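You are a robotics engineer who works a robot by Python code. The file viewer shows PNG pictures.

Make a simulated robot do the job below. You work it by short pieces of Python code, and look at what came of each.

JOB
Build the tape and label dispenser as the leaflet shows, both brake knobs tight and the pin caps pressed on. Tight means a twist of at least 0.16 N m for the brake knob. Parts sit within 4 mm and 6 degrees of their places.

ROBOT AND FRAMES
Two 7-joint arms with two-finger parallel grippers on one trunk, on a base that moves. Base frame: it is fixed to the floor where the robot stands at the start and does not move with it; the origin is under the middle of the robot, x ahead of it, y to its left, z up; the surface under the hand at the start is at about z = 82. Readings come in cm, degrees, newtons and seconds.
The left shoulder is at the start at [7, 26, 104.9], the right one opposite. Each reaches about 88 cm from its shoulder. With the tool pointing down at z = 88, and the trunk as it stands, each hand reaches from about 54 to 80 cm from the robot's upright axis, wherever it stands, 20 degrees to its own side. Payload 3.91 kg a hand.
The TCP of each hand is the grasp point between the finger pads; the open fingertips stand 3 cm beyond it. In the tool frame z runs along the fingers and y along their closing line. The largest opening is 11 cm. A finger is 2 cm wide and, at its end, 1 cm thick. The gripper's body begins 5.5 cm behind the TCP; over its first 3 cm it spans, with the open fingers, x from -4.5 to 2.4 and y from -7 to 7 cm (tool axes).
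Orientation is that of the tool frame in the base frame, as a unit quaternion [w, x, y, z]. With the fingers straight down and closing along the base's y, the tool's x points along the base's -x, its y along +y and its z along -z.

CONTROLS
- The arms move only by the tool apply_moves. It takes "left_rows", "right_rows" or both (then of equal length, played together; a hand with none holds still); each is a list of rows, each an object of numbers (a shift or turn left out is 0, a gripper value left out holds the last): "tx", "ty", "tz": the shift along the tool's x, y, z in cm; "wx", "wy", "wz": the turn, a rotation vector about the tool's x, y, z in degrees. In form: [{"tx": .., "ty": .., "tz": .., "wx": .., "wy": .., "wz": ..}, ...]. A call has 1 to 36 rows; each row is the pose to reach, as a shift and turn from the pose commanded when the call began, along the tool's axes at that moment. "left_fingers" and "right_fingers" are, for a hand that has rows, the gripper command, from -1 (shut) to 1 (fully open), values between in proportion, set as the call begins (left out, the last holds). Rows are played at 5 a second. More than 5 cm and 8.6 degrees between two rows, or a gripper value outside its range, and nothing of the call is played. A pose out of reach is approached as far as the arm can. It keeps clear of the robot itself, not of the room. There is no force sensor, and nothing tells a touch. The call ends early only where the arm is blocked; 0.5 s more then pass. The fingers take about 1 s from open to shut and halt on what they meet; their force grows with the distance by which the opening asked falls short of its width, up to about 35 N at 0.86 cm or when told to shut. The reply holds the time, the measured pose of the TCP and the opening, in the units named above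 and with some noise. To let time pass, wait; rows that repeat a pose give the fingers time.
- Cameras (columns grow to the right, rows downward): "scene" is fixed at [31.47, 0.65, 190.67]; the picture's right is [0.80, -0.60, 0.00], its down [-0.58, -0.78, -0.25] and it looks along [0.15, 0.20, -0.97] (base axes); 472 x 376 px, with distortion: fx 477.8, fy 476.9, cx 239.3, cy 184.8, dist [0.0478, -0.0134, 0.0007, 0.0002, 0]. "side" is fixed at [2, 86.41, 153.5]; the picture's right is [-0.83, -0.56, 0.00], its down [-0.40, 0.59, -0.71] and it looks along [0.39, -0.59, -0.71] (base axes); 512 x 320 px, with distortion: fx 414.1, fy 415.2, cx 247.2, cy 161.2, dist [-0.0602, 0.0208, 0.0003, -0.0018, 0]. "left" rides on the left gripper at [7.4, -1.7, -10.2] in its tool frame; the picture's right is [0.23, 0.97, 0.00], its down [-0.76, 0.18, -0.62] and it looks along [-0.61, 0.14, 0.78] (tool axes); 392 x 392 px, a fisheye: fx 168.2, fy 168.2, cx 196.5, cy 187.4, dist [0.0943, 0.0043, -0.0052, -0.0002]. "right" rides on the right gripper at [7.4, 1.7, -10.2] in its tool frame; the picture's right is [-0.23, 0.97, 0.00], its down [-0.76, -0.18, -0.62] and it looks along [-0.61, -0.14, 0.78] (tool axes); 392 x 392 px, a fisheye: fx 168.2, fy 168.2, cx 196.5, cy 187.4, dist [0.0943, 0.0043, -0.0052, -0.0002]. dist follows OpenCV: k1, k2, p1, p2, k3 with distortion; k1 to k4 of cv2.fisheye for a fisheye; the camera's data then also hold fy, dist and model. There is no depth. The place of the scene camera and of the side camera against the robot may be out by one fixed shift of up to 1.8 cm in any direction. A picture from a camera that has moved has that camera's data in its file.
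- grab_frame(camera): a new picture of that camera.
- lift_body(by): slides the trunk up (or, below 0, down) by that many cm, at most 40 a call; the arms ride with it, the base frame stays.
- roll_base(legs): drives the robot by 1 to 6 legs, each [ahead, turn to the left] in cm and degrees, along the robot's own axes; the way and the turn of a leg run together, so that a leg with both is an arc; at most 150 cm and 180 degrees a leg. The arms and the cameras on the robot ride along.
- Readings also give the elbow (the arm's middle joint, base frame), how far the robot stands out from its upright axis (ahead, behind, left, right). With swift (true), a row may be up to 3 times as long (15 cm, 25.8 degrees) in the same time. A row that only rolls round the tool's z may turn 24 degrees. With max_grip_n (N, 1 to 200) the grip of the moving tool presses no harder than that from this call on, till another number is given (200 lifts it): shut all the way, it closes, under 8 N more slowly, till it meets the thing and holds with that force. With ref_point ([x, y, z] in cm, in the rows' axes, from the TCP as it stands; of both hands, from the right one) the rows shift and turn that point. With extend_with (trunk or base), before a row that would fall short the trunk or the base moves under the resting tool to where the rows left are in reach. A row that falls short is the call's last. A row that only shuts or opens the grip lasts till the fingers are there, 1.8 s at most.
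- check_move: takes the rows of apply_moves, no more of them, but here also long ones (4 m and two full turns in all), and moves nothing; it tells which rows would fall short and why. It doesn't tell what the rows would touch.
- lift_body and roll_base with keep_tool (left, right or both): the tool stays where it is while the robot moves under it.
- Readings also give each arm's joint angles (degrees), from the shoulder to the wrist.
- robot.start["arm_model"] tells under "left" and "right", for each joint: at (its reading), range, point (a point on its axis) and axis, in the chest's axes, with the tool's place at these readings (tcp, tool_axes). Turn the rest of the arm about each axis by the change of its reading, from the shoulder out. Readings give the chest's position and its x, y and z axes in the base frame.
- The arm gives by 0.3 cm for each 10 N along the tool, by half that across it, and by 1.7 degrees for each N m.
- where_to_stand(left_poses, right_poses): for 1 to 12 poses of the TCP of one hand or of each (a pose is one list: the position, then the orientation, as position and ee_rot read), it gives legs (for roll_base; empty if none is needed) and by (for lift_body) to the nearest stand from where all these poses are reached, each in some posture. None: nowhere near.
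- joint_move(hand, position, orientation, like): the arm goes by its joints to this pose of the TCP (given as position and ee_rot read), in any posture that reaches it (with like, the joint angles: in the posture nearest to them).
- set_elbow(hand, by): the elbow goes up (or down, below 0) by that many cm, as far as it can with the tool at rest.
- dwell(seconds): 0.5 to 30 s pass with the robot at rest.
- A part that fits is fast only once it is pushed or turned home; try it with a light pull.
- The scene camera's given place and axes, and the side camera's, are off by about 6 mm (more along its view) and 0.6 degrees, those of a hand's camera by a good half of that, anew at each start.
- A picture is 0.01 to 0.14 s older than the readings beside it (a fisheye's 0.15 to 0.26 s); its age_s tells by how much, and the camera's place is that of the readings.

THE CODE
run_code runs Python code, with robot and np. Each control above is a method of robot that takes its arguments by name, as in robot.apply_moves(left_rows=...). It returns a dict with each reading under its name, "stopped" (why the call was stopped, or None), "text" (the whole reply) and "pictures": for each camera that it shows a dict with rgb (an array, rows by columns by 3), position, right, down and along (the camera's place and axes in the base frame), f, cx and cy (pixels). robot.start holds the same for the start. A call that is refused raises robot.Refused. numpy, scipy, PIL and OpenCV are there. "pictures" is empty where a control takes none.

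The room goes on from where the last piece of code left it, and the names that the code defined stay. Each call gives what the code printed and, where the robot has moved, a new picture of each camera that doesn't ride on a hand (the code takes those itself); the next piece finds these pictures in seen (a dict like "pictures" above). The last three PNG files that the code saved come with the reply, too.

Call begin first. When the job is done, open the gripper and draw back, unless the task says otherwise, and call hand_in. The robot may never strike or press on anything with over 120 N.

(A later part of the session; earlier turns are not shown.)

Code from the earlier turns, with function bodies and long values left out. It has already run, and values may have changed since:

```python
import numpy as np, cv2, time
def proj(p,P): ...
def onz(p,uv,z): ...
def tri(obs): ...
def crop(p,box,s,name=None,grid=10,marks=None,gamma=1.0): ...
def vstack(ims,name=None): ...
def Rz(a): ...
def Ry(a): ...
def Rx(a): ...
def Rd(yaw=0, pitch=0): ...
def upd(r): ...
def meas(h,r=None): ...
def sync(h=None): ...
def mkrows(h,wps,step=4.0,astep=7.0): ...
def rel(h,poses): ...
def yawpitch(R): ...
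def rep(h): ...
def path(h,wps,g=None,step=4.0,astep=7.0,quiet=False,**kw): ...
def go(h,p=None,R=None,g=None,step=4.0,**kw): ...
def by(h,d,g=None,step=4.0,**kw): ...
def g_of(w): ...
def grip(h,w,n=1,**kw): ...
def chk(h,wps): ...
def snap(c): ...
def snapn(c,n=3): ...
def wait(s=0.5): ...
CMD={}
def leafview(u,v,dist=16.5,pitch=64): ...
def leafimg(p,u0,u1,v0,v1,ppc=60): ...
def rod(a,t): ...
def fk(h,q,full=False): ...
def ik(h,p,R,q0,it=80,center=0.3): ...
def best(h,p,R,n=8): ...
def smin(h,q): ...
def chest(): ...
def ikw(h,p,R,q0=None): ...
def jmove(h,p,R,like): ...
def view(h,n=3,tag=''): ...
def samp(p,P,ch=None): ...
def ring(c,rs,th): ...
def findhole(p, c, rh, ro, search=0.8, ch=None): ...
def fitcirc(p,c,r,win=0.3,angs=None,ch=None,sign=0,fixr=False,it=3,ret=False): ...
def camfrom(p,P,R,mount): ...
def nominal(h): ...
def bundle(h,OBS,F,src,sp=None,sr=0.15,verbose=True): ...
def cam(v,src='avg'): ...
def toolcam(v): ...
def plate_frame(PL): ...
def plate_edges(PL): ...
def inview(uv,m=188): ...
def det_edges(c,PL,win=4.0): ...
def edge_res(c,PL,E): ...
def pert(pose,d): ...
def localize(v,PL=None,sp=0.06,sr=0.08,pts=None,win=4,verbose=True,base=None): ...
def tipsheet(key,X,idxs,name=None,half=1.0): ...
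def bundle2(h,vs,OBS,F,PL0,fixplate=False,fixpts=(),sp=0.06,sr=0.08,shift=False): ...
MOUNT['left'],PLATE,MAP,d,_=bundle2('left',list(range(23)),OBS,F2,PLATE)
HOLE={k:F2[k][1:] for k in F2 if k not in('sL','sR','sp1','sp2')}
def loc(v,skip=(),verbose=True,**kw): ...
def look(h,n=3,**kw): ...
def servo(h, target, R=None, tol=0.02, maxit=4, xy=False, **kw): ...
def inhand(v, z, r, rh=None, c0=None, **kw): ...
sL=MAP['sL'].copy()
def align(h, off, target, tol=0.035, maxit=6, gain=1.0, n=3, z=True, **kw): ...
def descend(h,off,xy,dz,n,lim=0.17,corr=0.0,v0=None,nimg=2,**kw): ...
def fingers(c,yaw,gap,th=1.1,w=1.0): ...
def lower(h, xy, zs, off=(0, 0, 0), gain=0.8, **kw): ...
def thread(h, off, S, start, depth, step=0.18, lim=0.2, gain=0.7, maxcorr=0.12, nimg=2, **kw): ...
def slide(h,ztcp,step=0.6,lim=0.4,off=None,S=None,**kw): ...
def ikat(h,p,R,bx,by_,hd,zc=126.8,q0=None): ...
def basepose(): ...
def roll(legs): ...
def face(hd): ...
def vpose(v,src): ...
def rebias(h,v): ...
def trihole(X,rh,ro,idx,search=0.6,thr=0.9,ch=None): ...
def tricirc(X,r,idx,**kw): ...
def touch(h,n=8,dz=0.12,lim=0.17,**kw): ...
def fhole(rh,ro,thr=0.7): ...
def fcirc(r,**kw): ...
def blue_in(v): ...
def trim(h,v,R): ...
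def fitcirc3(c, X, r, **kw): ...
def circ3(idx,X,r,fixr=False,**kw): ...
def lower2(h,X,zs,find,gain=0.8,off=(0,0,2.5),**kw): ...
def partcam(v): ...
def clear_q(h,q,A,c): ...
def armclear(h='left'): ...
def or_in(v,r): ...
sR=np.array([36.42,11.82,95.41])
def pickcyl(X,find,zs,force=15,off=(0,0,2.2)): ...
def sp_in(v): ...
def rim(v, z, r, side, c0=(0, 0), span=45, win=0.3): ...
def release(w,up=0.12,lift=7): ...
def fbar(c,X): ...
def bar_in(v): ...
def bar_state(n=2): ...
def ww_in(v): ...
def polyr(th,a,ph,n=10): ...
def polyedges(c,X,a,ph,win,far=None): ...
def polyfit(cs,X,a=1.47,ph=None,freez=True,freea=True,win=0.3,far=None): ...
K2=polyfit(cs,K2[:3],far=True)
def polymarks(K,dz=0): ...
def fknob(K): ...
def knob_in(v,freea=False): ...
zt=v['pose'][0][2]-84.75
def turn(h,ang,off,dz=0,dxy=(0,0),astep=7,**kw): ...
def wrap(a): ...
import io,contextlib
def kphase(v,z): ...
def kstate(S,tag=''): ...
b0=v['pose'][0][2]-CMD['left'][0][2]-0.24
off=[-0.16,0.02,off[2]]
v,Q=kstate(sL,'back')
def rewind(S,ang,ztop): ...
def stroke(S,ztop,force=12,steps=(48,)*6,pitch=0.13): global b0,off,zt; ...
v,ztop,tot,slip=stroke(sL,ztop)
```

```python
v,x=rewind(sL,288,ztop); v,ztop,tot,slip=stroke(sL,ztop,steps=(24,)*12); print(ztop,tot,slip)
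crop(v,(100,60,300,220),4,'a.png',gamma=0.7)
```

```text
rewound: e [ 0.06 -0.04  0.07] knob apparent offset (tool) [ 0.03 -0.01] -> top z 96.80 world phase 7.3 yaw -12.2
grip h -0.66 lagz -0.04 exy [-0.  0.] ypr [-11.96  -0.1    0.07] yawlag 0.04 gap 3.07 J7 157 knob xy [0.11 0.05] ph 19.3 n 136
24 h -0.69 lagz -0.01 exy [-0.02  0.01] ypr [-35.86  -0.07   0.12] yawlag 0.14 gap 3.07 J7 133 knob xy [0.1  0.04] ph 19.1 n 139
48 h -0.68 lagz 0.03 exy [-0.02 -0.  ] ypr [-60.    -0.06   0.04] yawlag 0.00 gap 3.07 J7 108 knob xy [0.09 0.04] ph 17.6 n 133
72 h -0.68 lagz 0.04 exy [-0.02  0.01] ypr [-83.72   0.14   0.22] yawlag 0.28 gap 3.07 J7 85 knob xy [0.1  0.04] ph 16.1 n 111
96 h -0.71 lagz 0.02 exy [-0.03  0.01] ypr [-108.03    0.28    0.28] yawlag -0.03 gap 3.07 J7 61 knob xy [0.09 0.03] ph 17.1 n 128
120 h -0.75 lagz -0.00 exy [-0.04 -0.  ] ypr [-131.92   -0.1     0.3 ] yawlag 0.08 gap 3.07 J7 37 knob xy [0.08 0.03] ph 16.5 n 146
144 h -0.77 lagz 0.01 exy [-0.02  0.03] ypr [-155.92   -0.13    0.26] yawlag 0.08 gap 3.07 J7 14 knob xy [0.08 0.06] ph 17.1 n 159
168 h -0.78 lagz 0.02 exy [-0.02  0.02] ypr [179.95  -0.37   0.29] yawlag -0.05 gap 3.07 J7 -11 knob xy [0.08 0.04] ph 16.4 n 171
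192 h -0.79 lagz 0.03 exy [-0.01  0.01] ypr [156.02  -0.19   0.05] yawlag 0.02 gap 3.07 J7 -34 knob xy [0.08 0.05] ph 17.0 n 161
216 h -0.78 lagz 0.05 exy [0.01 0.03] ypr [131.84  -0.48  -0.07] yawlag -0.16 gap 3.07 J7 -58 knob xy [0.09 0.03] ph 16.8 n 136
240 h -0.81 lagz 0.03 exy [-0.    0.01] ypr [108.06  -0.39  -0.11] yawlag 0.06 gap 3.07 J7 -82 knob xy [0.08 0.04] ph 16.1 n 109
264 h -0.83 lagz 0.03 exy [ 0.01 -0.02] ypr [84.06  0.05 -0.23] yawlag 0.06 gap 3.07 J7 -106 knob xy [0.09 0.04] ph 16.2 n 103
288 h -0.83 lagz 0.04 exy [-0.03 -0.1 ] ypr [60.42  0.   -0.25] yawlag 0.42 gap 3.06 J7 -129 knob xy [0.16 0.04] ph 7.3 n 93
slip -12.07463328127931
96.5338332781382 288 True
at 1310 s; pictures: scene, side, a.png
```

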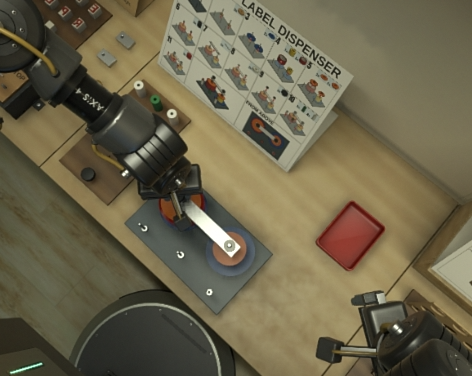

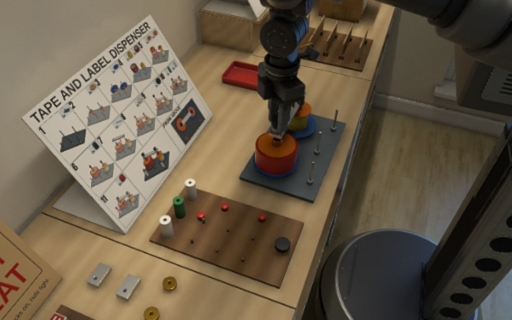

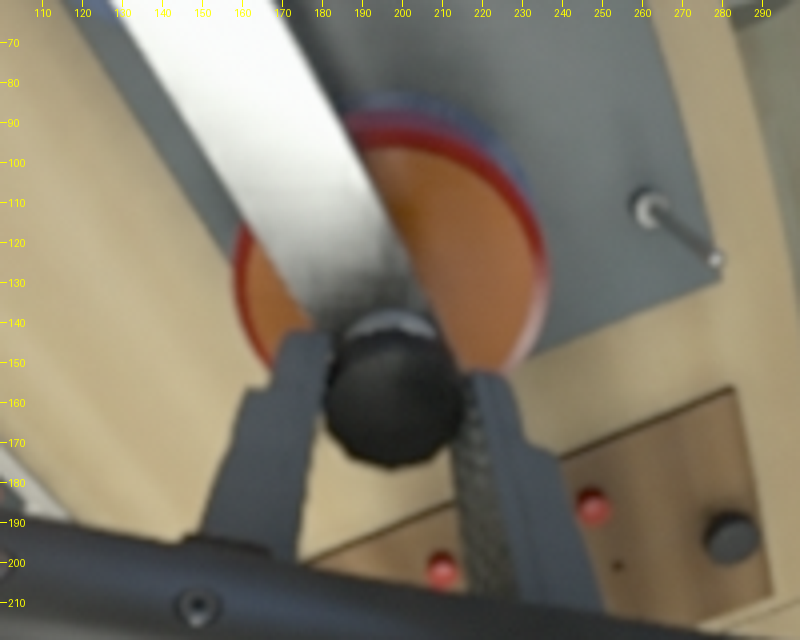

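```python
def wphase(v,S,ztop):
    with contextlib.redirect_stdout(io.StringIO()): x=polyfit([cam(v)],[S[0],S[1],ztop],a=1.49,freez=False,freea=False,far=True,win=0.25)
    return np.degrees(x[4])%36
print('world phase now',wphase(v,sL,ztop))
```

```text
world phase now 17.297886833177706
at 1310 s; pictures: none, as the robot has not moved
```

```python
v,x=rewind(sL,168,ztop); print(v.keys()); print(PLATE)
```

```text
rewound: e [-0.02 -0.08 -0.  ] knob apparent offset (tool) [-0.01 -0.  ] -> top z 96.70 world phase 19.5 yaw -131.9
dict_keys(['position', 'right', 'down', 'along', 'f', 'cx', 'cy', 'fy', 'dist', 'model', 'age_s', 'rgb', 'h', 'cmd', 'meas', 'J', 'chest', 'gap', 'tag', 'clock', 'npts', 'pose', 'E'])
[32.38 18.36 10.38  8.96 14.47 83.2   0.66]
at 1321 s; pictures: scene, side
```

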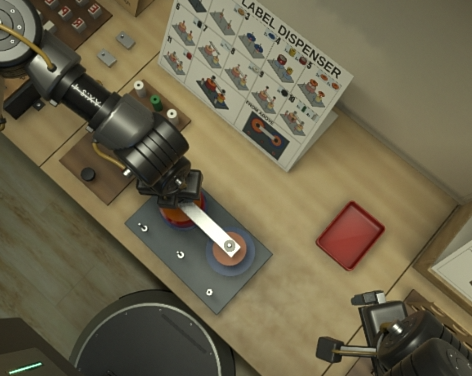

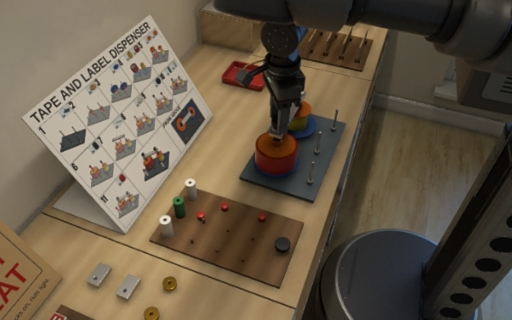

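```python
def tstate(S,ztop,tag=''):
    v=look('left',3,verbose=False); P,R=v['pose']; ym=yawpitch(v['meas'][1])[0]; yc=yawpitch(CMD['left'][1])[0]; yv=yawpitch(R)[0]
    print(tag,'cmd %.2f meas-cmd %.2f vis-meas %.2f'%(yc,wrap(ym-yc),wrap(yv-ym)),'wphase %.1f'%wphase(v,S,ztop),'exy',S[:2]-(P+R@np.array(off))[:2],'gap',v['gap'],'J7 %.2f'%v['J'][6])
    return v
v=tstate(sL,ztop,'open')
grip('left',0,max_grip_n=17,quiet=True); v=look('left',2,verbose=False); P,R=v['pose']; zt=P[2]-ztop
off=list(R.T@(np.array([sL[0],sL[1],ztop-1.96])-P)); print(off)
v=tstate(sL,ztop,'grip')
for a in (1,1,2,4,5,5):
    turn('left',-a,off); v=tstate(sL,ztop,str(a))
```

```text
open cmd -132.00 meas-cmd 0.05 vis-meas 0.06 wphase 19.2 exy [-0.03 -0.04] gap 4.49 J7 36.90
[np.float64(0.07307753028283223), np.float64(0.003506673471848652), np.float64(3.7341274581449455)]
grip cmd -132.00 meas-cmd 0.05 vis-meas 0.08 wphase 19.0 exy [-0.  0.] gap 3.02 J7 36.90
1 cmd -133.00 meas-cmd 0.54 vis-meas -0.00 wphase 19.1 exy [ 0. -0.] gap 3.02 J7 36.30
1 cmd -134.00 meas-cmd 0.77 vis-meas -0.09 wphase 16.9 exy [0.   0.01] gap 3.02 J7 35.40
2 cmd -136.00 meas-cmd 0.56 vis-meas 0.03 wphase 12.8 exy [-0.   -0.01] gap 3.05 J7 33.40
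4 cmd -140.00 meas-cmd 0.75 vis-meas 0.02 wphase 10.6 exy [-0.01 -0.01] gap 3.04 J7 29.60
5 cmd -145.00 meas-cmd 0.64 vis-meas 0.04 wphase 9.9 exy [-0.04 -0.02] gap 3.04 J7 24.60
5 cmd -150.00 meas-cmd 0.74 vis-meas 0.01 wphase 5.2 exy [-0.07 -0.05] gap 3.03 J7 19.50
at 1330 s; pictures: scene, side
```

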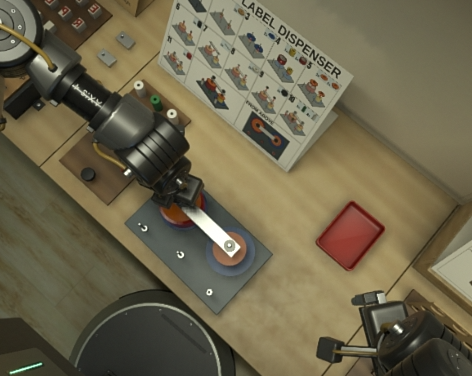

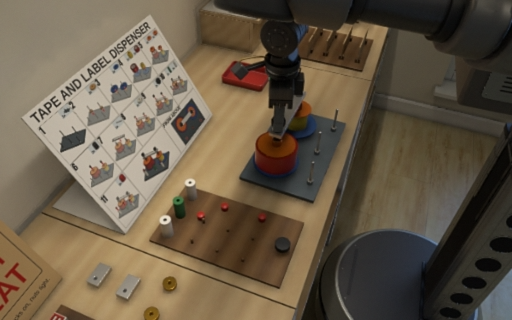

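```python
for a in (4,4,4):
    turn('left',-a,off); v=tstate(sL,ztop,str(a))
crop(v,(150,110,250,190),8,'a.png',gamma=0.6)
grip('left',4.5,max_grip_n=200,quiet=True); wait(0.5); v=tstate(sL,ztop,'open')
crop(v,(150,110,250,190),8,'b.png',gamma=0.6)
for a in (1,1,2,4,4,4):
    turn('left',-a,off); v=tstate(sL,ztop,'free '+str(a))
```

```text
4 cmd -154.00 meas-cmd 0.71 vis-meas -0.08 wphase 5.1 exy [-0.13 -0.06] gap 3.07 J7 15.40
4 cmd -158.00 meas-cmd 0.37 vis-meas 0.02 wphase 5.9 exy [-0.14 -0.05] gap 3.07 J7 11.10
4 cmd -162.00 meas-cmd 0.64 vis-meas -0.09 wphase 4.9 exy [-0.12 -0.04] gap 3.08 J7 7.60
open cmd -162.00 meas-cmd 0.06 vis-meas -0.01 wphase 7.7 exy [-0.03 -0.13] gap 4.53 J7 7.10
free 1 cmd -163.00 meas-cmd 0.02 vis-meas 0.03 wphase 7.1 exy [-0.06 -0.13] gap 4.53 J7 6.10
free 1 cmd -164.00 meas-cmd 0.10 vis-meas -0.08 wphase 6.7 exy [-0.01 -0.04] gap 4.53 J7 5.20
free 2 cmd -166.00 meas-cmd 0.14 vis-meas -0.01 wphase 5.5 exy [-0.05 -0.05] gap 4.53 J7 3.30
free 4 cmd -170.00 meas-cmd 0.10 vis-meas -0.03 wphase 6.8 exy [-0.01 -0.12] gap 4.53 J7 -0.50
free 4 cmd -174.00 meas-cmd 0.31 vis-meas -0.01 wphase 7.0 exy [-0.12 -0.07] gap 4.53 J7 -4.40
free 4 cmd -178.00 meas-cmd 0.29 vis-meas -0.02 wphase 5.1 exy [-0.05 -0.11] gap 4.53 J7 -8.40
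at 1341 s; pictures: scene, side, a.png, b.png
```

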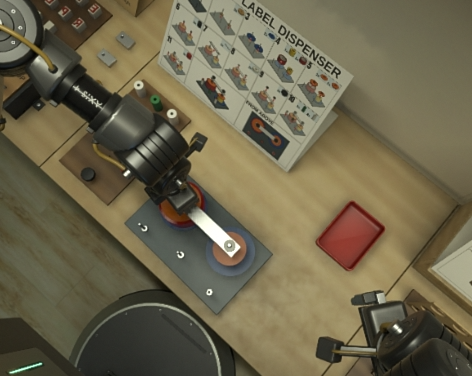

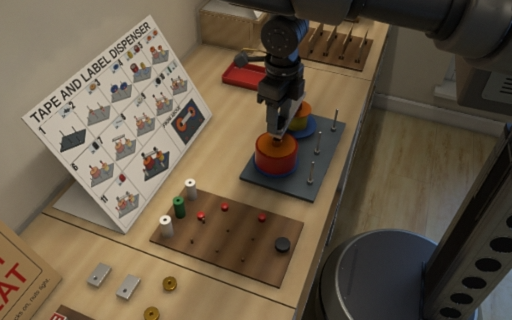

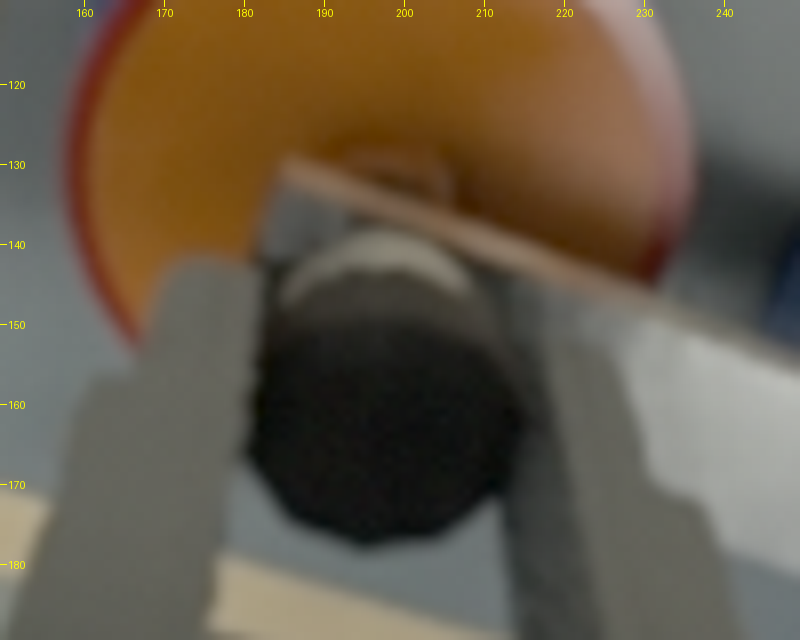

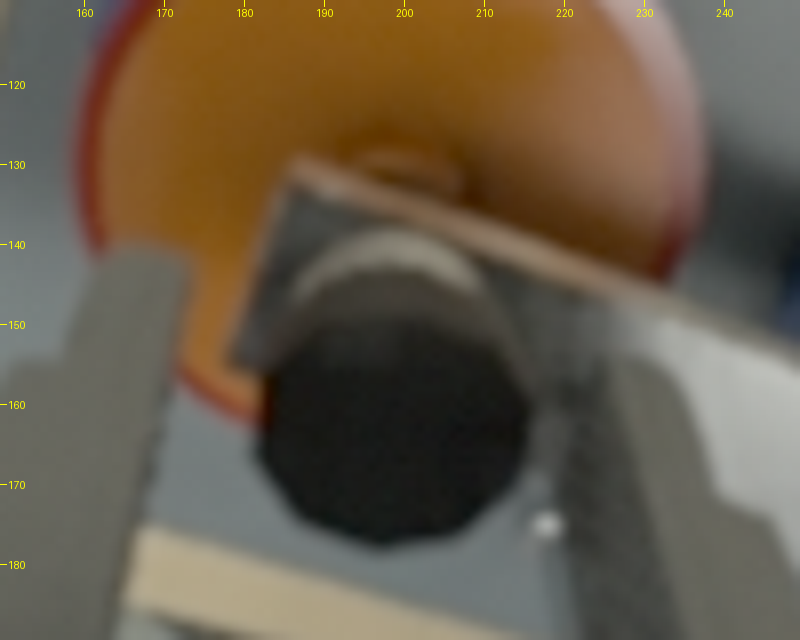

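```python
by('left',[0,0,3],step=1,quiet=True); by('left',[0,0,2.5],step=2,quiet=True)
turn('left',80,[0,0,0],astep=8)
print(CMD['left'][0],yawpitch(CMD['left'][1]))
print(K2, MAP, HOLE.keys() if isinstance(HOLE,dict) else HOLE)
```

```text
[ 33.69  26.03 104.07] [-98.  -0.  -0.]
[20.55 45.08 84.71  1.49 -0.13] {'cork1': array([32.01, 47.58, 83.58]), 'cork2': array([38.27, 52.74, 83.57]), 'os': array([50.15, 22.04, 83.68]), 'rg': array([42.74, 49.91, 87.58]), 'rw1': array([41.63, 55.09, 87.58]), 'rw2': array([43.87, 44.74, 87.58]), 'sL': array([33.83, 25.95, 95.4 ]), 'sR': array([36.4 , 11.83, 95.42]), 'sp1': array([24.35, 48.31, 84.76]), 'sp2': array([25.59, 44.31, 84.77]), 'ww1': array([32.28, 52.37, 83.56]), 'ww2': array([39.35, 45.2 , 83.59]), 'b1': array([48.16, -9.32, 83.64]), 'ob': array([34.77, -9.83, 85.18]), 'h1': array([46.42,  3.08, 82.69]), 'h2': array([32.3 , -0.23, 82.56])} dict_keys(['rw1', 'rg', 'rw2'])
at 1345 s; pictures: scene, side
```

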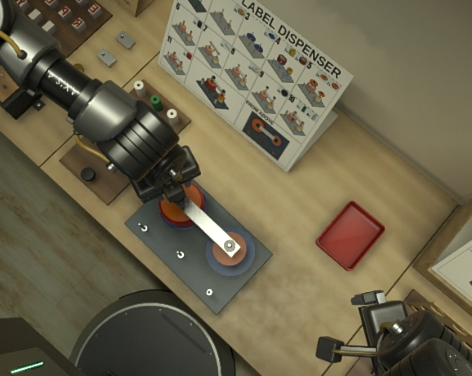

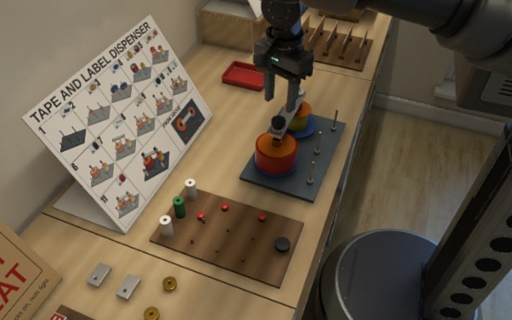

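```python
face(30)
RK=Rd(-98)
go('left',[K2[0],K2[1],103],RK,step=2.5); grip('left',4.2,max_grip_n=200,quiet=True)
go('left',[K2[0],K2[1],91],RK,step=2)
v=look('left'); c=cam(v); X,ok=fknob(K2)(c,np.array([K2[0],K2[1],84.75])); print(X,ok,v['pose'][0],v['J'])
crop(v,(100,60,300,220),4,'a.png',gamma=0.7,marks=proj(c,X))
```

```text
base [-5.61  0.03] 30.32 [-5.79, 0.06, 30.0] took 2.0
left t=1348 pos [ 25.6   35.59 103.74] err [ 0.09  0.18 -0.33] ypr [-82.78  -0.09  -0.08] gap 4.53 J [108, 21, -112, 119, -69, 7, 73] stop None
left t=1350 pos [ 20.79  44.95 102.71] err [ 0.24 -0.13 -0.29] ypr [-97.87   0.16   0.01] gap 4.53 J [109, 36, -117, 120, -69, 5, 43] stop None
left t=1352 pos [20.44 45.4  90.67] err [-0.11  0.32 -0.33] ypr [-97.7    0.25  -0.06] gap 4.23 J [94, 35, -122, 112, -61, -8, 36] stop None
pts 1 loc n [0, 0, 0, 0] med|r| -1.00 d [-0.01  0.   -0.02  0.    0.01  0.  ] tcp [20.47 45.36 90.59] true-cmd [-0.08  0.27 -0.41]
[20.58 45.11 84.75] True [20.47 45.36 90.59] [  93.6   34.7 -121.9  112.2  -60.9   -7.9   36.4]
at 1353 s; pictures: scene, side, a.png
```

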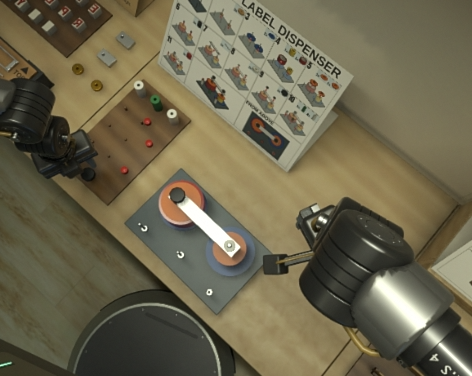

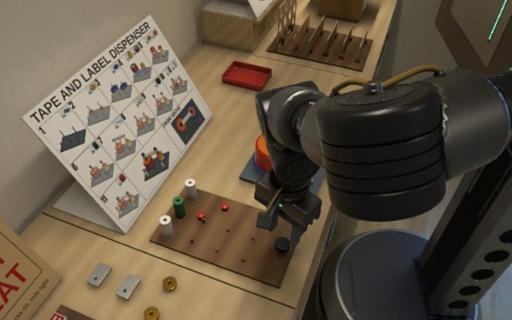

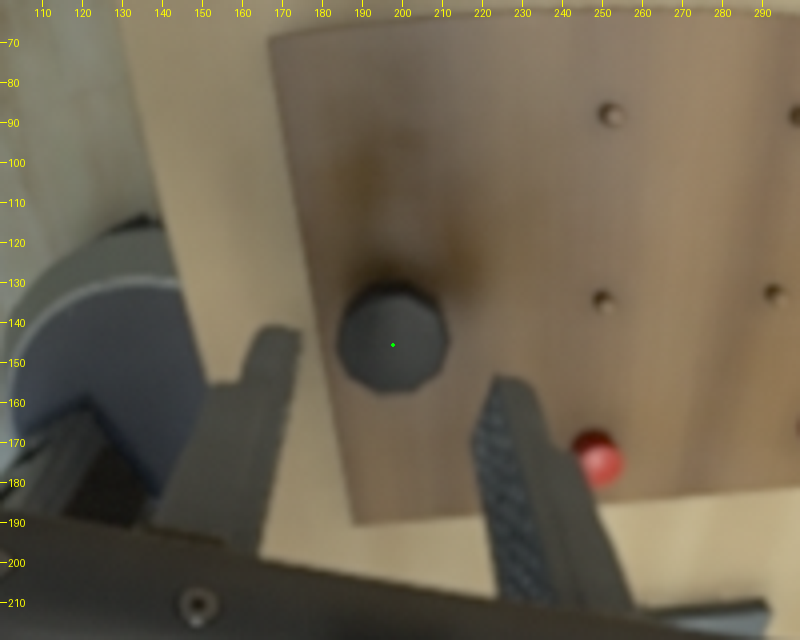

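```python
v,X=lower2('left',X,[88.3,87.2,86.45],fknob(K2),off=(0,0,2.3))
grip('left',0,max_grip_n=15); v=look('left'); zt=v['pose'][0][2]-84.75; print('zt',zt, knob_in(v))
by('left',[0,0,2],step=0.7,quiet=True); by('left',[0,0,5],step=1.5,quiet=True); v=look('left'); x=knob_in(v); print(x)
crop(v,(150,110,250,190),8,'a.png',gamma=0.6)
```

```text
z 90.60 obj [20.59 45.12 84.75] True exy [ 0.11 -0.23] ypr [-97.74   0.15  -0.03] gap 4.23 n 1 0
  z 88.43 obj [20.47 45.09 84.75] True exy [-0.06  0.05] ypr [-97.69   0.15  -0.05] gap 4.23 n 1 0
  z 87.29 obj [20.46 45.12 84.75] True exy [-0.07  0.12] ypr [-97.73   0.16  -0.01] gap 4.23 n 0 0
  z 86.42 obj [20.6  45.14 84.75] True exy [ 0.06 -0.01] ypr [-97.73   0.17  -0.02] gap 4.23 n 0 0
left t=1360 pos [20.64 45.2  86.34] err [ 0.1   0.17 -0.28] ypr [-97.7    0.25  -0.06] gap 3.02 J [88, 33, -123, 107, -58, -11, 33] stop None
pts 0 loc n [0, 0, 0, 0] med|r| -1.00 d [0. 0. 0. 0. 0. 0.] tcp [20.54 45.2  86.35] true-cmd [ 0.    0.17 -0.28]
centre [-0.01  0.03  1.6 ] apothem 1.490 flat normal 19.9 res 0.008
zt 1.5957317656519763 [-0.01  0.03  1.6   1.49  0.35]
pts 1 loc n [9, 0, 1, 0] med|r| 0.03 d [ 0.03  0.05 -0.   -0.01 -0.    0.05] tcp [20.46 45.1  93.27] true-cmd [-0.08  0.07 -0.35]
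centre [-0.01  0.05  1.6 ] apothem 1.490 flat normal 22.6 res 0.011
[-0.01  0.05  1.6   1.49  0.39]
at 1364 s; pictures: scene, side, a.png
```

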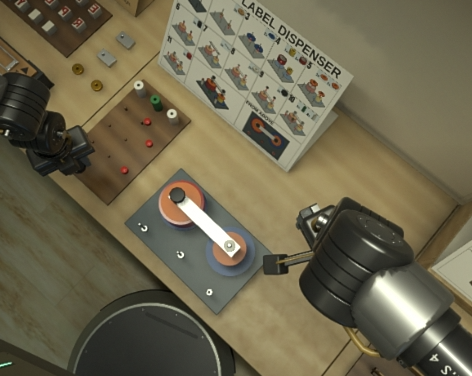

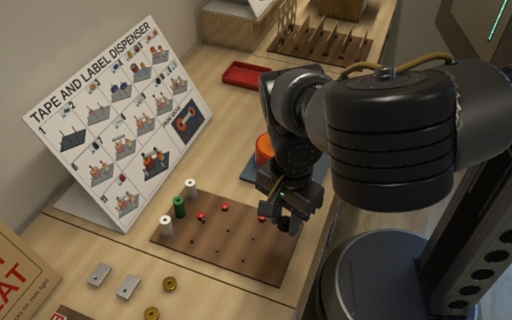

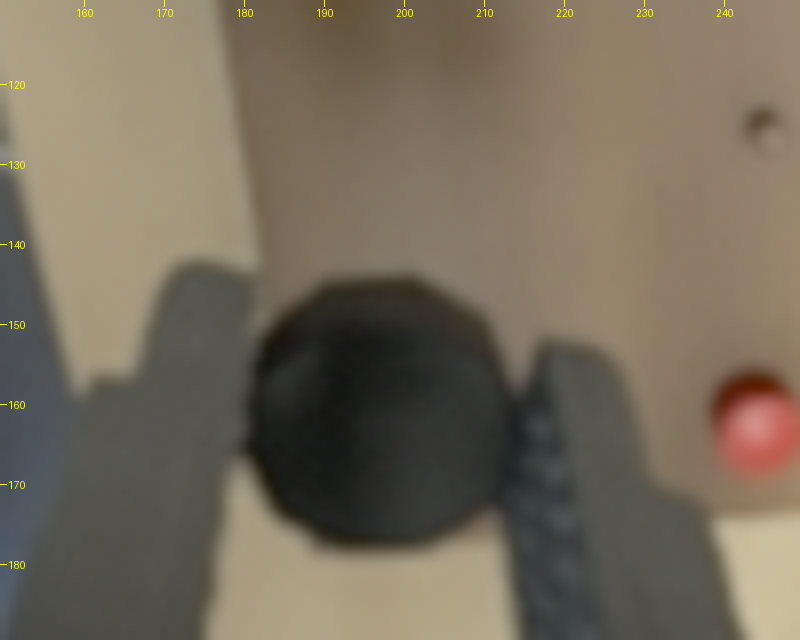

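```python
off=[-0.06,0.02,zt+1.96]
by('left',[0,0,11.5],step=2.5,quiet=True)
face(10)
RK2=Rd(-27)
go('left',[sR[0],sR[1],104.5],RK2,step=2)
wait(0.5); v=look('left'); print(v['J']); print(knob_in(v))
c=cam(v); crop(v,(100,60,300,220),4,'a.png',gamma=0.7,marks=proj(c,np.array([sR,sL])))
```

```text
base [-5.57  0.06] 9.97 [-5.29, -0.1, 9.7] took 2.2
left t=1368 pos [ 34.63  33.19 104.7 ] err [ 0.06  0.03 -0.42] ypr [-118.56   -0.22   -0.14] gap 3.02 J [112, 37, -117, 122, -70, 8, 44] stop None
left t=1372 pos [ 36.52  11.82 103.93] err [ 0.1   0.   -0.57] ypr [-27.29  -0.05   0.22] gap 3.02 J [107, 5, -108, 111, -69, 10, 158] stop None
pts 0 loc n [1, 57, 10, 40] med|r| 0.04 d [-0.06  0.   -0.06 -0.02  0.03 -0.  ] tcp [ 36.48  11.75 103.87] true-cmd [ 0.06 -0.07 -0.63]
[ 106.6    5.2 -107.8  111.2  -69.4    9.6  157.9]
centre [0.   0.03 1.6 ] apothem 1.490 flat normal 19.6 res 0.016
[0.   0.03 1.6  1.49 0.34]
at 1373 s; pictures: scene, side, a.png
```

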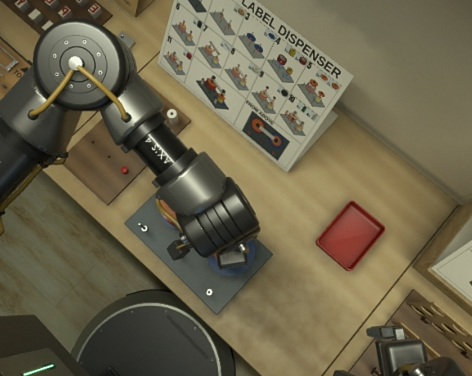

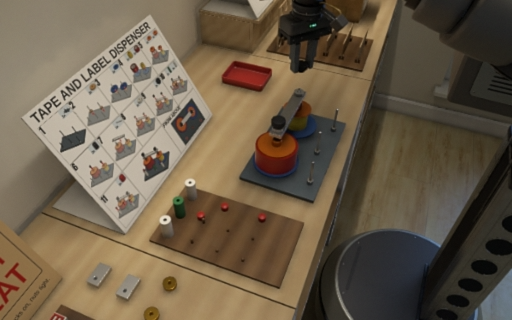

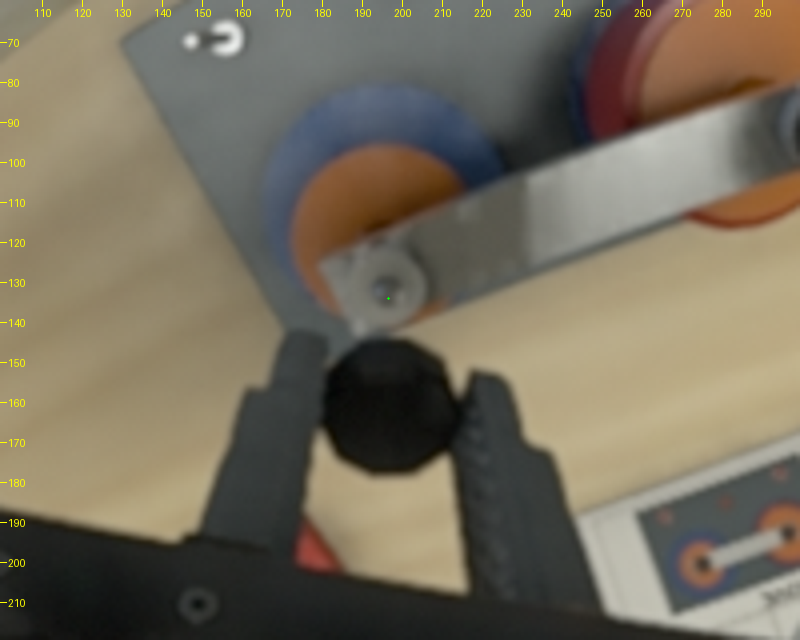

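```python
by('left',[0,0,-1.2],quiet=True); v=look('left',4); c=cam(v)
crop(v,(176,116,216,150),20,'a.png',gamma=0.9,marks=proj(c,np.array([sR,[sR[0],sR[1],94.55]])))
print(proj(c,np.array([sR,[sR[0],sR[1],94.55]])))
```

```text
pts 1 loc n [0, 55, 8, 39] med|r| 0.04 d [-0.04  0.02 -0.04  0.02  0.03 -0.05] tcp [ 36.36  11.68 102.64] true-cmd [-0.06 -0.14 -0.66]
[[197.71 138.92]
 [197.6  136.1 ]]
at 1374 s; pictures: scene, side, a.png
```

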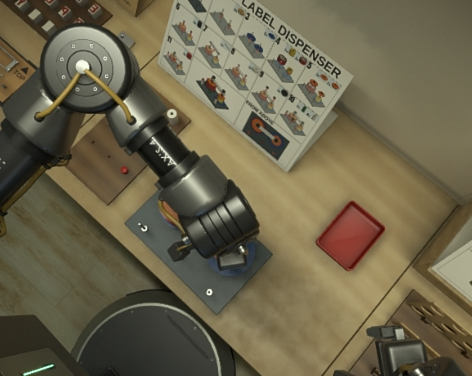

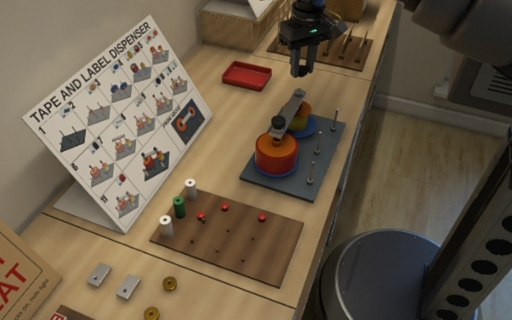

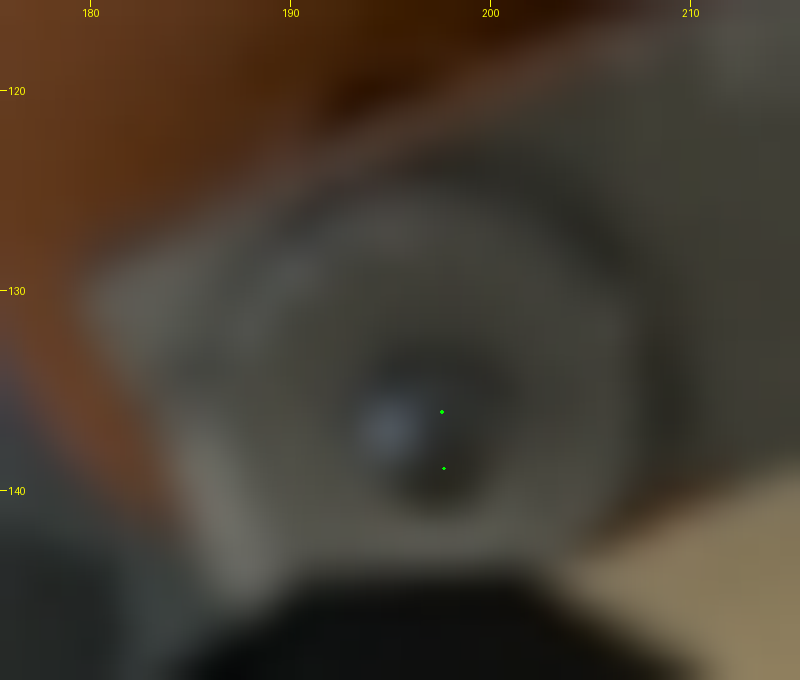

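```python
X=onz(c,np.array([[197.1,138.6]]),95.41)[0]; print(X,sR)
sR2=(X*0.7+sR*0.3); print(sR2)
v,ok=thread('left',off,sR2,0.8,0.8,step=0.12,lim=0.16)
crop(v,(150,110,250,190),8,'a.png',gamma=0.6); print(knob_in(v))
```

```text
[36.37 11.76 95.41] [36.42 11.82 95.41]
[36.38 11.78 95.41]
  h 0.91 lag 0.00 exy [-0.02 -0.19] ypr [-27.27  -0.11   0.36] gap 3.02 n 0 95
  h 0.69 lag -0.10 exy [ 0.03 -0.11] ypr [-27.29  -0.1    0.35] gap 3.02 n 0 94
  h 0.61 lag -0.01 exy [-0.08 -0.05] ypr [-27.27  -0.11   0.35] gap 3.02 n 0 91
  h 0.55 lag 0.06 exy [ 0.03 -0.01] ypr [-27.28  -0.17   0.32] gap 3.02 n 0 92
  h 0.42 lag 0.03 exy [ 0.01 -0.02] ypr [-27.25  -0.12   0.32] gap 3.02 n 0 91
  h 0.28 lag -0.02 exy [-0.01  0.01] ypr [-27.29  -0.16   0.32] gap 3.02 n 0 91
  h 0.17 lag -0.00 exy [-0.02  0.02] ypr [-27.27  -0.15   0.37] gap 3.02 n 0 91
  h 0.00 lag -0.05 exy [ 0.04 -0.04] ypr [-27.29  -0.14   0.36] gap 3.02 n 0 92
  h -0.13 lag -0.07 exy [ 0.02 -0.07] ypr [-27.29  -0.24   0.44] gap 3.02 n 0 89
  h -0.14 lag 0.05 exy [ 0.03 -0.06] ypr [-27.28  -0.26   0.43] gap 3.02 n 0 90
  h -0.14 lag 0.17 exy [ 0.03 -0.06] ypr [-27.26  -0.19   0.49] gap 3.02 n 0 89
  contact, lag 0.17
centre [0.02 0.03 1.6 ] apothem 1.490 flat normal 19.6 res 0.018
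[0.02 0.03 1.6  1.49 0.34]
at 1389 s; pictures: scene, side, a.png
```

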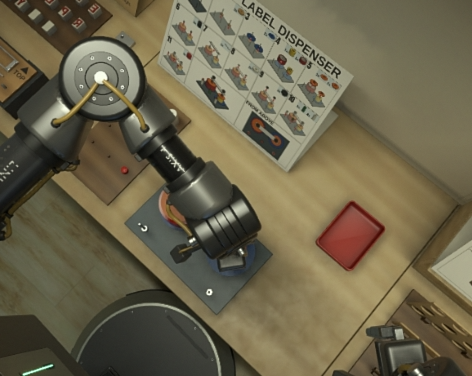

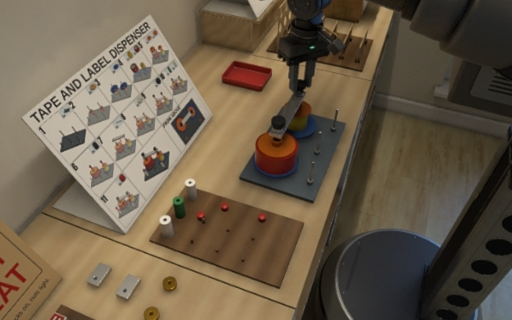

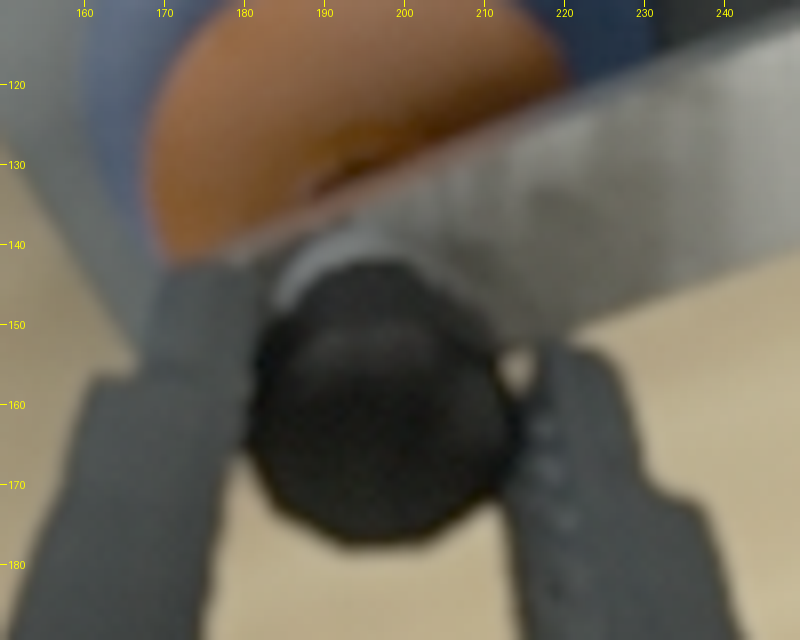

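```python
b0=v['pose'][0][2]-CMD['left'][0][2]-0.2
v,Q=kstate(sR2,'start')
for a in (24,24,48,48,48,48,48):
    lag=v['pose'][0][2]-CMD['left'][0][2]-b0
    turn('left',-a,off,dz=-0.14*a/360+np.clip(0.6*(lag-0.12),-0.05,0.05)); v,Q=kstate(sR2,str(a))
crop(v,(150,110,250,190),8,'a.png',gamma=0.6)
```

```text
start h -0.14 lagz 0.20 exy [ 0.03 -0.07] ypr [-27.25  -0.17   0.48] yawlag -0.25 gap 3.02 J7 157 knob xy [0.02 0.05] ph 21.9 n 90
24 h -0.11 lagz 0.18 exy [-0.   -0.11] ypr [-50.9  -0.5   0.5] yawlag 0.10 gap 3.02 J7 133 knob xy [0.02 0.02] ph 19.3 n 74
24 h -0.12 lagz 0.15 exy [-0.04 -0.12] ypr [-74.94  -0.69   0.27] yawlag 0.06 gap 3.02 J7 110 knob xy [ 0.03 -0.01] ph 19.9 n 98
48 h -0.19 lagz 0.08 exy [-0.1  -0.06] ypr [-122.99   -0.65   -0.18] yawlag 0.01 gap 3.02 J7 63 knob xy [0.01 0.02] ph 19.8 n 127
48 h -0.18 lagz 0.13 exy [-0.09 -0.02] ypr [-171.13    0.11   -0.51] yawlag -0.13 gap 3.02 J7 15 knob xy [-0.02  0.01] ph 19.1 n 159
48 h -0.22 lagz 0.10 exy [-0.09  0.02] ypr [140.7    0.51  -0.44] yawlag -0.30 gap 3.02 J7 -31 knob xy [-0.02  0.  ] ph 20.1 n 149
48 h -0.23 lagz 0.13 exy [-0.07  0.02] ypr [92.73  0.56 -0.21] yawlag -0.27 gap 3.02 J7 -78 knob xy [-0.01  0.02] ph 19.0 n 129
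48 h -0.26 lagz 0.10 exy [0.02 0.01] ypr [44.54  0.15  0.32] yawlag -0.46 gap 3.02 J7 -127 knob xy [-0.01  0.03] ph 19.8 n 137
at 1404 s; pictures: scene, side, a.png
```

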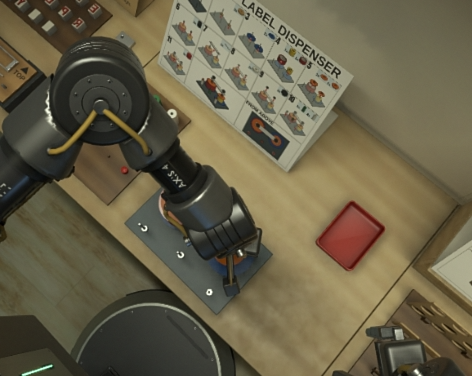

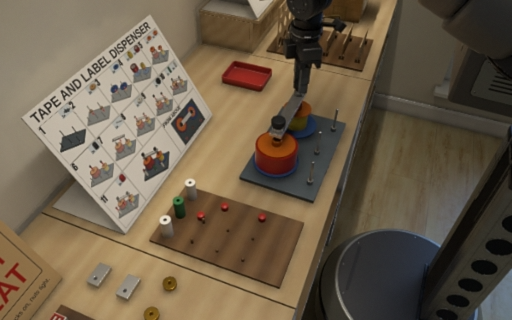

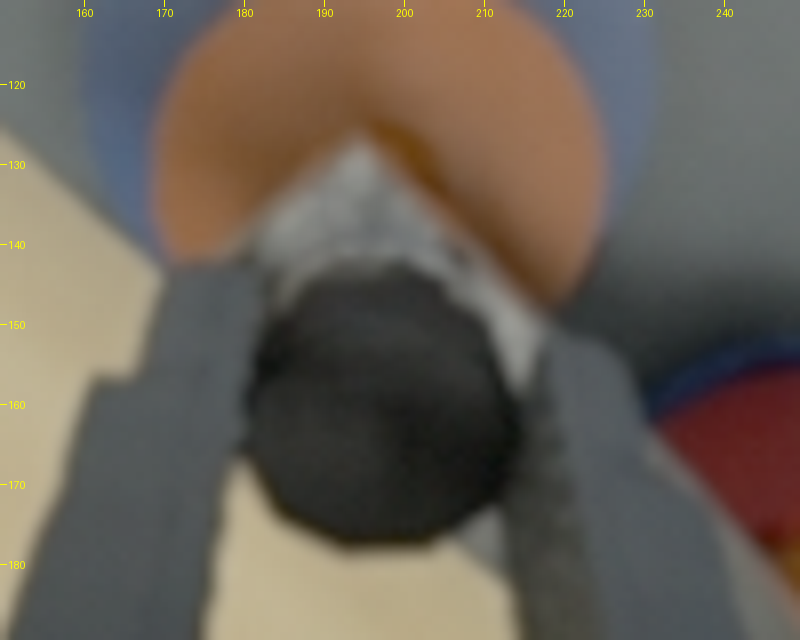

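```python
for dz in (0.1,0.1,0.1):
    by('left',[0,0,dz],quiet=True); v,Q=kstate(sR2,'pull')
by('left',[0,0,-0.2],quiet=True); v,Q=kstate(sR2,'back')
```

```text
pull h -0.27 lagz -0.00 exy [0.01 0.01] ypr [44.55  0.17  0.35] yawlag -0.45 gap 3.02 J7 -127 knob xy [-0.01  0.03] ph 19.7 n 136
pull h -0.27 lagz -0.11 exy [0.01 0.01] ypr [44.56  0.17  0.36] yawlag -0.44 gap 3.02 J7 -127 knob xy [-0.01  0.02] ph 19.8 n 135
pull h -0.27 lagz -0.20 exy [0.01 0.  ] ypr [44.57  0.13  0.36] yawlag -0.43 gap 3.02 J7 -127 knob xy [-0.01  0.03] ph 19.9 n 135
back h -0.27 lagz 0.00 exy [0.01 0.01] ypr [44.57  0.16  0.36] yawlag -0.43 gap 3.02 J7 -127 knob xy [-0.01  0.03] ph 19.3 n 134
at 1408 s; pictures: scene, side
```

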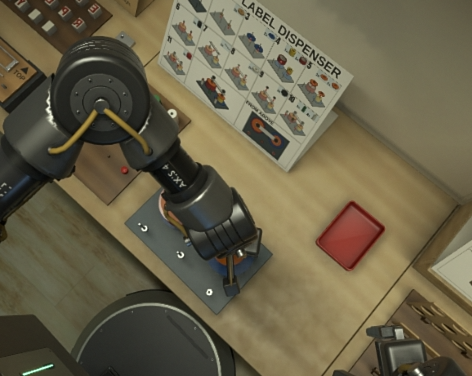

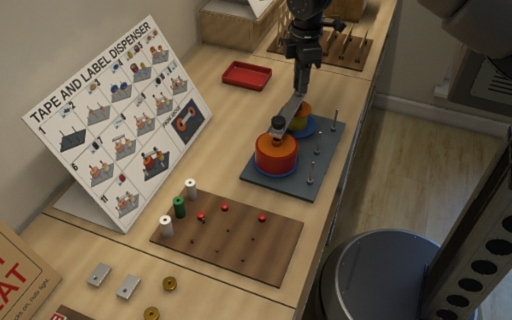

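```python
ztop=Q[2]+1.96; SR=np.array([36.41,11.80,95.41])
for k in range(2):
    v,x=rewind(SR,288,ztop); v,ztop,tot,slip=stroke(SR,ztop); print(ztop,tot,slip)
    if slip: break
crop(v,(100,60,300,220),4,'a.png',gamma=0.7)
```

```text
rewound: e [-0.02 -0.01 -0.03] knob apparent offset (tool) [ 0.12 -0.03] -> top z 97.06 world phase 27.8 yaw -27.2
grip h -0.26 lagz -0.04 exy [ 0. -0.] ypr [-27.18  -0.37   0.36] yawlag -0.18 gap 3.04 J7 156 knob xy [0.09 0.03] ph 19.3 n 89
48 h -0.25 lagz 0.03 exy [-0.02 -0.01] ypr [-75.21  -0.31   0.29] yawlag -0.21 gap 3.04 J7 109 knob xy [0.09 0.03] ph 21.8 n 98
96 h -0.32 lagz -0.01 exy [-0.04  0.02] ypr [-123.29   -0.41   -0.24] yawlag -0.29 gap 3.04 J7 62 knob xy [0.08 0.01] ph 19.3 n 126
144 h -0.33 lagz 0.02 exy [-0.03  0.  ] ypr [-171.28   -0.2    -0.5 ] yawlag -0.28 gap 3.04 J7 16 knob xy [0.06 0.03] ph 19.6 n 163
192 h -0.34 lagz 0.03 exy [-0.03 -0.01] ypr [140.52  -0.16  -0.51] yawlag -0.48 gap 3.04 J7 -31 knob xy [0.05 0.02] ph 19.4 n 148
240 h -0.33 lagz 0.06 exy [-0.02 -0.01] ypr [92.54  0.31 -0.1 ] yawlag -0.46 gap 3.04 J7 -79 knob xy [0.06 0.04] ph 19.3 n 130
288 h -0.39 lagz 0.02 exy [-0.01 -0.01] ypr [44.86  0.23  0.18] yawlag -0.14 gap 3.04 J7 -126 knob xy [0.08 0.02] ph 19.3 n 136
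96.98482563709136 288 False
rewound: e [ 0.04  0.01 -0.  ] knob apparent offset (tool) [ 0.1  -0.02] -> top z 96.96 world phase 28.0 yaw -27.3
grip h -0.38 lagz -0.01 exy [-0.  0.] ypr [-27.28  -0.1    0.17] yawlag -0.28 gap 3.08 J7 156 knob xy [0.15 0.02] ph 18.9 n 88
48 h -0.39 lagz 0.02 exy [-0.   -0.01] ypr [-75.27  -0.19   0.38] yawlag -0.27 gap 3.08 J7 108 knob xy [0.14 0.02] ph 19.1 n 100
96 h -0.45 lagz -0.02 exy [-0.02 -0.01] ypr [-123.19   -0.44    0.08] yawlag -0.19 gap 3.08 J7 62 knob xy [0.13 0.02] ph 17.1 n 126
144 h -0.48 lagz 0.00 exy [-0.01 -0.01] ypr [-171.25   -0.22   -0.35] yawlag -0.25 gap 3.08 J7 15 knob xy [0.11 0.04] ph 18.1 n 163
192 h -0.48 lagz 0.04 exy [-0.02 -0.03] ypr [140.62   0.02  -0.59] yawlag -0.38 gap 3.08 J7 -32 knob xy [0.1  0.01] ph 16.6 n 149
240 h -0.51 lagz 0.03 exy [-0.04 -0.02] ypr [92.84  0.37 -0.28] yawlag -0.16 gap 3.08 J7 -78 knob xy [0.1  0.03] ph 17.0 n 131
288 h -0.56 lagz 0.00 exy [-0.04 -0.01] ypr [44.71  0.52  0.13] yawlag -0.29 gap 3.08 J7 -127 knob xy [0.12 0.03] ph 21.1 n 136
96.81387045546435 288 False
at 1465 s; pictures: scene, side, a.png
```

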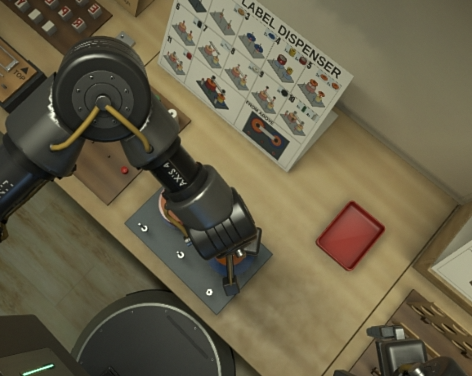

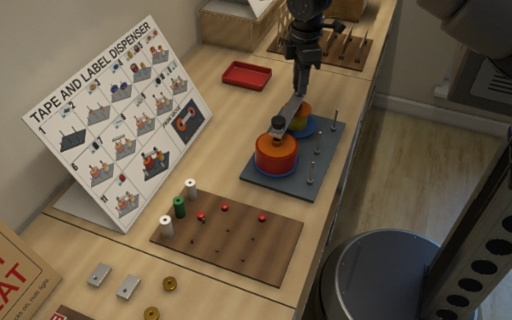

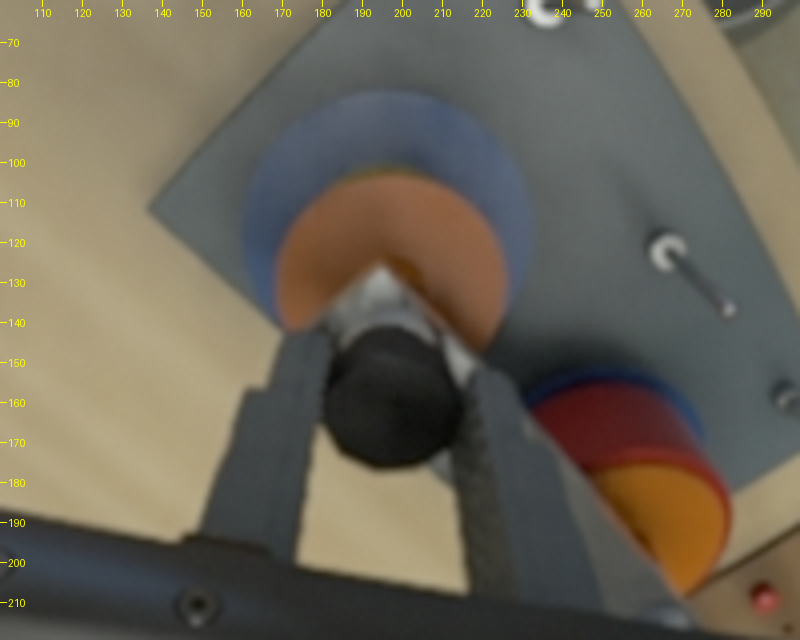

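```python
v,x=rewind(SR,288,ztop); v,ztop,tot,slip=stroke(SR,ztop); print(ztop,tot,slip)
if not slip:
    v,x=rewind(SR,288,ztop); v,ztop,tot,slip=stroke(SR,ztop,steps=(24,)*12); print(ztop,tot,slip)
crop(v,(100,60,300,220),4,'a.png',gamma=0.7)
```

```text
rewound: e [-0.01  0.01  0.01] knob apparent offset (tool) [0.05 0.01] -> top z 96.89 world phase 28.4 yaw -27.2
grip h -0.56 lagz -0.08 exy [-0.  0.] ypr [-27.21  -0.12   0.24] yawlag -0.21 gap 3.08 J7 156 knob xy [0.05 0.03] ph 16.5 n 88
48 h -0.52 lagz 0.01 exy [-0.02 -0.03] ypr [-75.13  -0.48   0.18] yawlag -0.13 gap 3.08 J7 109 knob xy [0.06 0.03] ph 18.4 n 97
96 h -0.56 lagz 0.01 exy [-0.03 -0.  ] ypr [-123.17   -0.52   -0.07] yawlag -0.17 gap 3.08 J7 62 knob xy [0.06 0.02] ph 16.2 n 125
144 h -0.56 lagz 0.04 exy [-0.03  0.02] ypr [-171.34   -0.07   -0.51] yawlag -0.34 gap 3.08 J7 15 knob xy [0.06 0.02] ph 17.2 n 162
192 h -0.56 lagz 0.06 exy [-0.02  0.01] ypr [140.77  -0.02  -0.48] yawlag -0.23 gap 3.08 J7 -32 knob xy [0.06 0.02] ph 17.1 n 145
240 h -0.56 lagz 0.07 exy [-0.03 -0.  ] ypr [92.68  0.52 -0.25] yawlag -0.32 gap 3.08 J7 -79 knob xy [0.07 0.02] ph 16.8 n 132
288 h -0.59 lagz 0.04 exy [-0.02 -0.01] ypr [44.87  0.36  0.11] yawlag -0.13 gap 3.08 J7 -126 knob xy [0.09 0.02] ph 17.5 n 139
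96.7826396248855 288 False
rewound: e [-0.03 -0.06 -0.03] knob apparent offset (tool) [0.1 0. ] -> top z 96.77 world phase 30.8 yaw -27.2
grip h -0.58 lagz 0.02 exy [ 0. -0.] ypr [-27.3   -0.37   0.28] yawlag -0.30 gap 3.07 J7 156 knob xy [0.09 0.02] ph 15.5 n 88
24 h -0.54 lagz 0.08 exy [ 0.01 -0.04] ypr [-51.    -0.34   0.31] yawlag 0.00 gap 3.07 J7 133 knob xy [0.09 0.  ] ph 14.0 n 73
48 h -0.60 lagz 0.01 exy [ 0.01 -0.02] ypr [-75.33  -0.45   0.27] yawlag -0.33 gap 3.07 J7 109 knob xy [0.09 0.01] ph 15.9 n 98
72 h -0.61 lagz 0.02 exy [-0.01 -0.02] ypr [-99.35  -0.67   0.11] yawlag -0.35 gap 3.07 J7 86 knob xy [0.1  0.03] ph 14.3 n 111
96 h -0.64 lagz 0.01 exy [ 0.01 -0.01] ypr [-123.16   -0.33    0.02] yawlag -0.16 gap 3.07 J7 62 knob xy [0.09 0.02] ph 16.1 n 126
120 h -0.65 lagz 0.03 exy [ 0.02 -0.02] ypr [-147.37   -0.3    -0.31] yawlag -0.37 gap 3.07 J7 39 knob xy [0.09 0.  ] ph 16.2 n 151
144 h -0.66 lagz 0.03 exy [-0.01 -0.02] ypr [-171.27   -0.44   -0.42] yawlag -0.27 gap 3.07 J7 16 knob xy [0.09 0.01] ph 16.2 n 164
168 h -0.65 lagz 0.05 exy [-0.01 -0.03] ypr [164.86   0.1   -0.66] yawlag -0.14 gap 3.07 J7 -8 knob xy [0.08 0.03] ph 15.6 n 148
192 h -0.67 lagz 0.04 exy [-0.01 -0.05] ypr [140.69   0.08  -0.64] yawlag -0.31 gap 3.07 J7 -31 knob xy [0.09 0.01] ph 15.6 n 147
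216 h -0.69 lagz 0.02 exy [-0.05 -0.05] ypr [116.76   0.5   -0.31] yawlag -0.24 gap 3.07 J7 -54 knob xy [0.1  0.02] ph 14.4 n 145
240 h -0.69 lagz 0.04 exy [-0.07 -0.05] ypr [92.82  0.47 -0.18] yawlag -0.18 gap 3.07 J7 -79 knob xy [0.09 0.03] ph 15.0 n 132
264 h -0.71 lagz 0.03 exy [-0.05 -0.02] ypr [68.82  0.49  0.08] yawlag -0.18 gap 3.07 J7 -103 knob xy [0.08 0.02] ph 13.8 n 155
288 h -0.72 lagz 0.04 exy [-0.08 -0.02] ypr [44.97  0.24  0.07] yawlag -0.03 gap 3.06 J7 -126 knob xy [0.13 0.01] ph 6.5 n 136
slip -9.04544475328661
96.64947421630283 288 True
at 1532 s; pictures: scene, side, a.png
```

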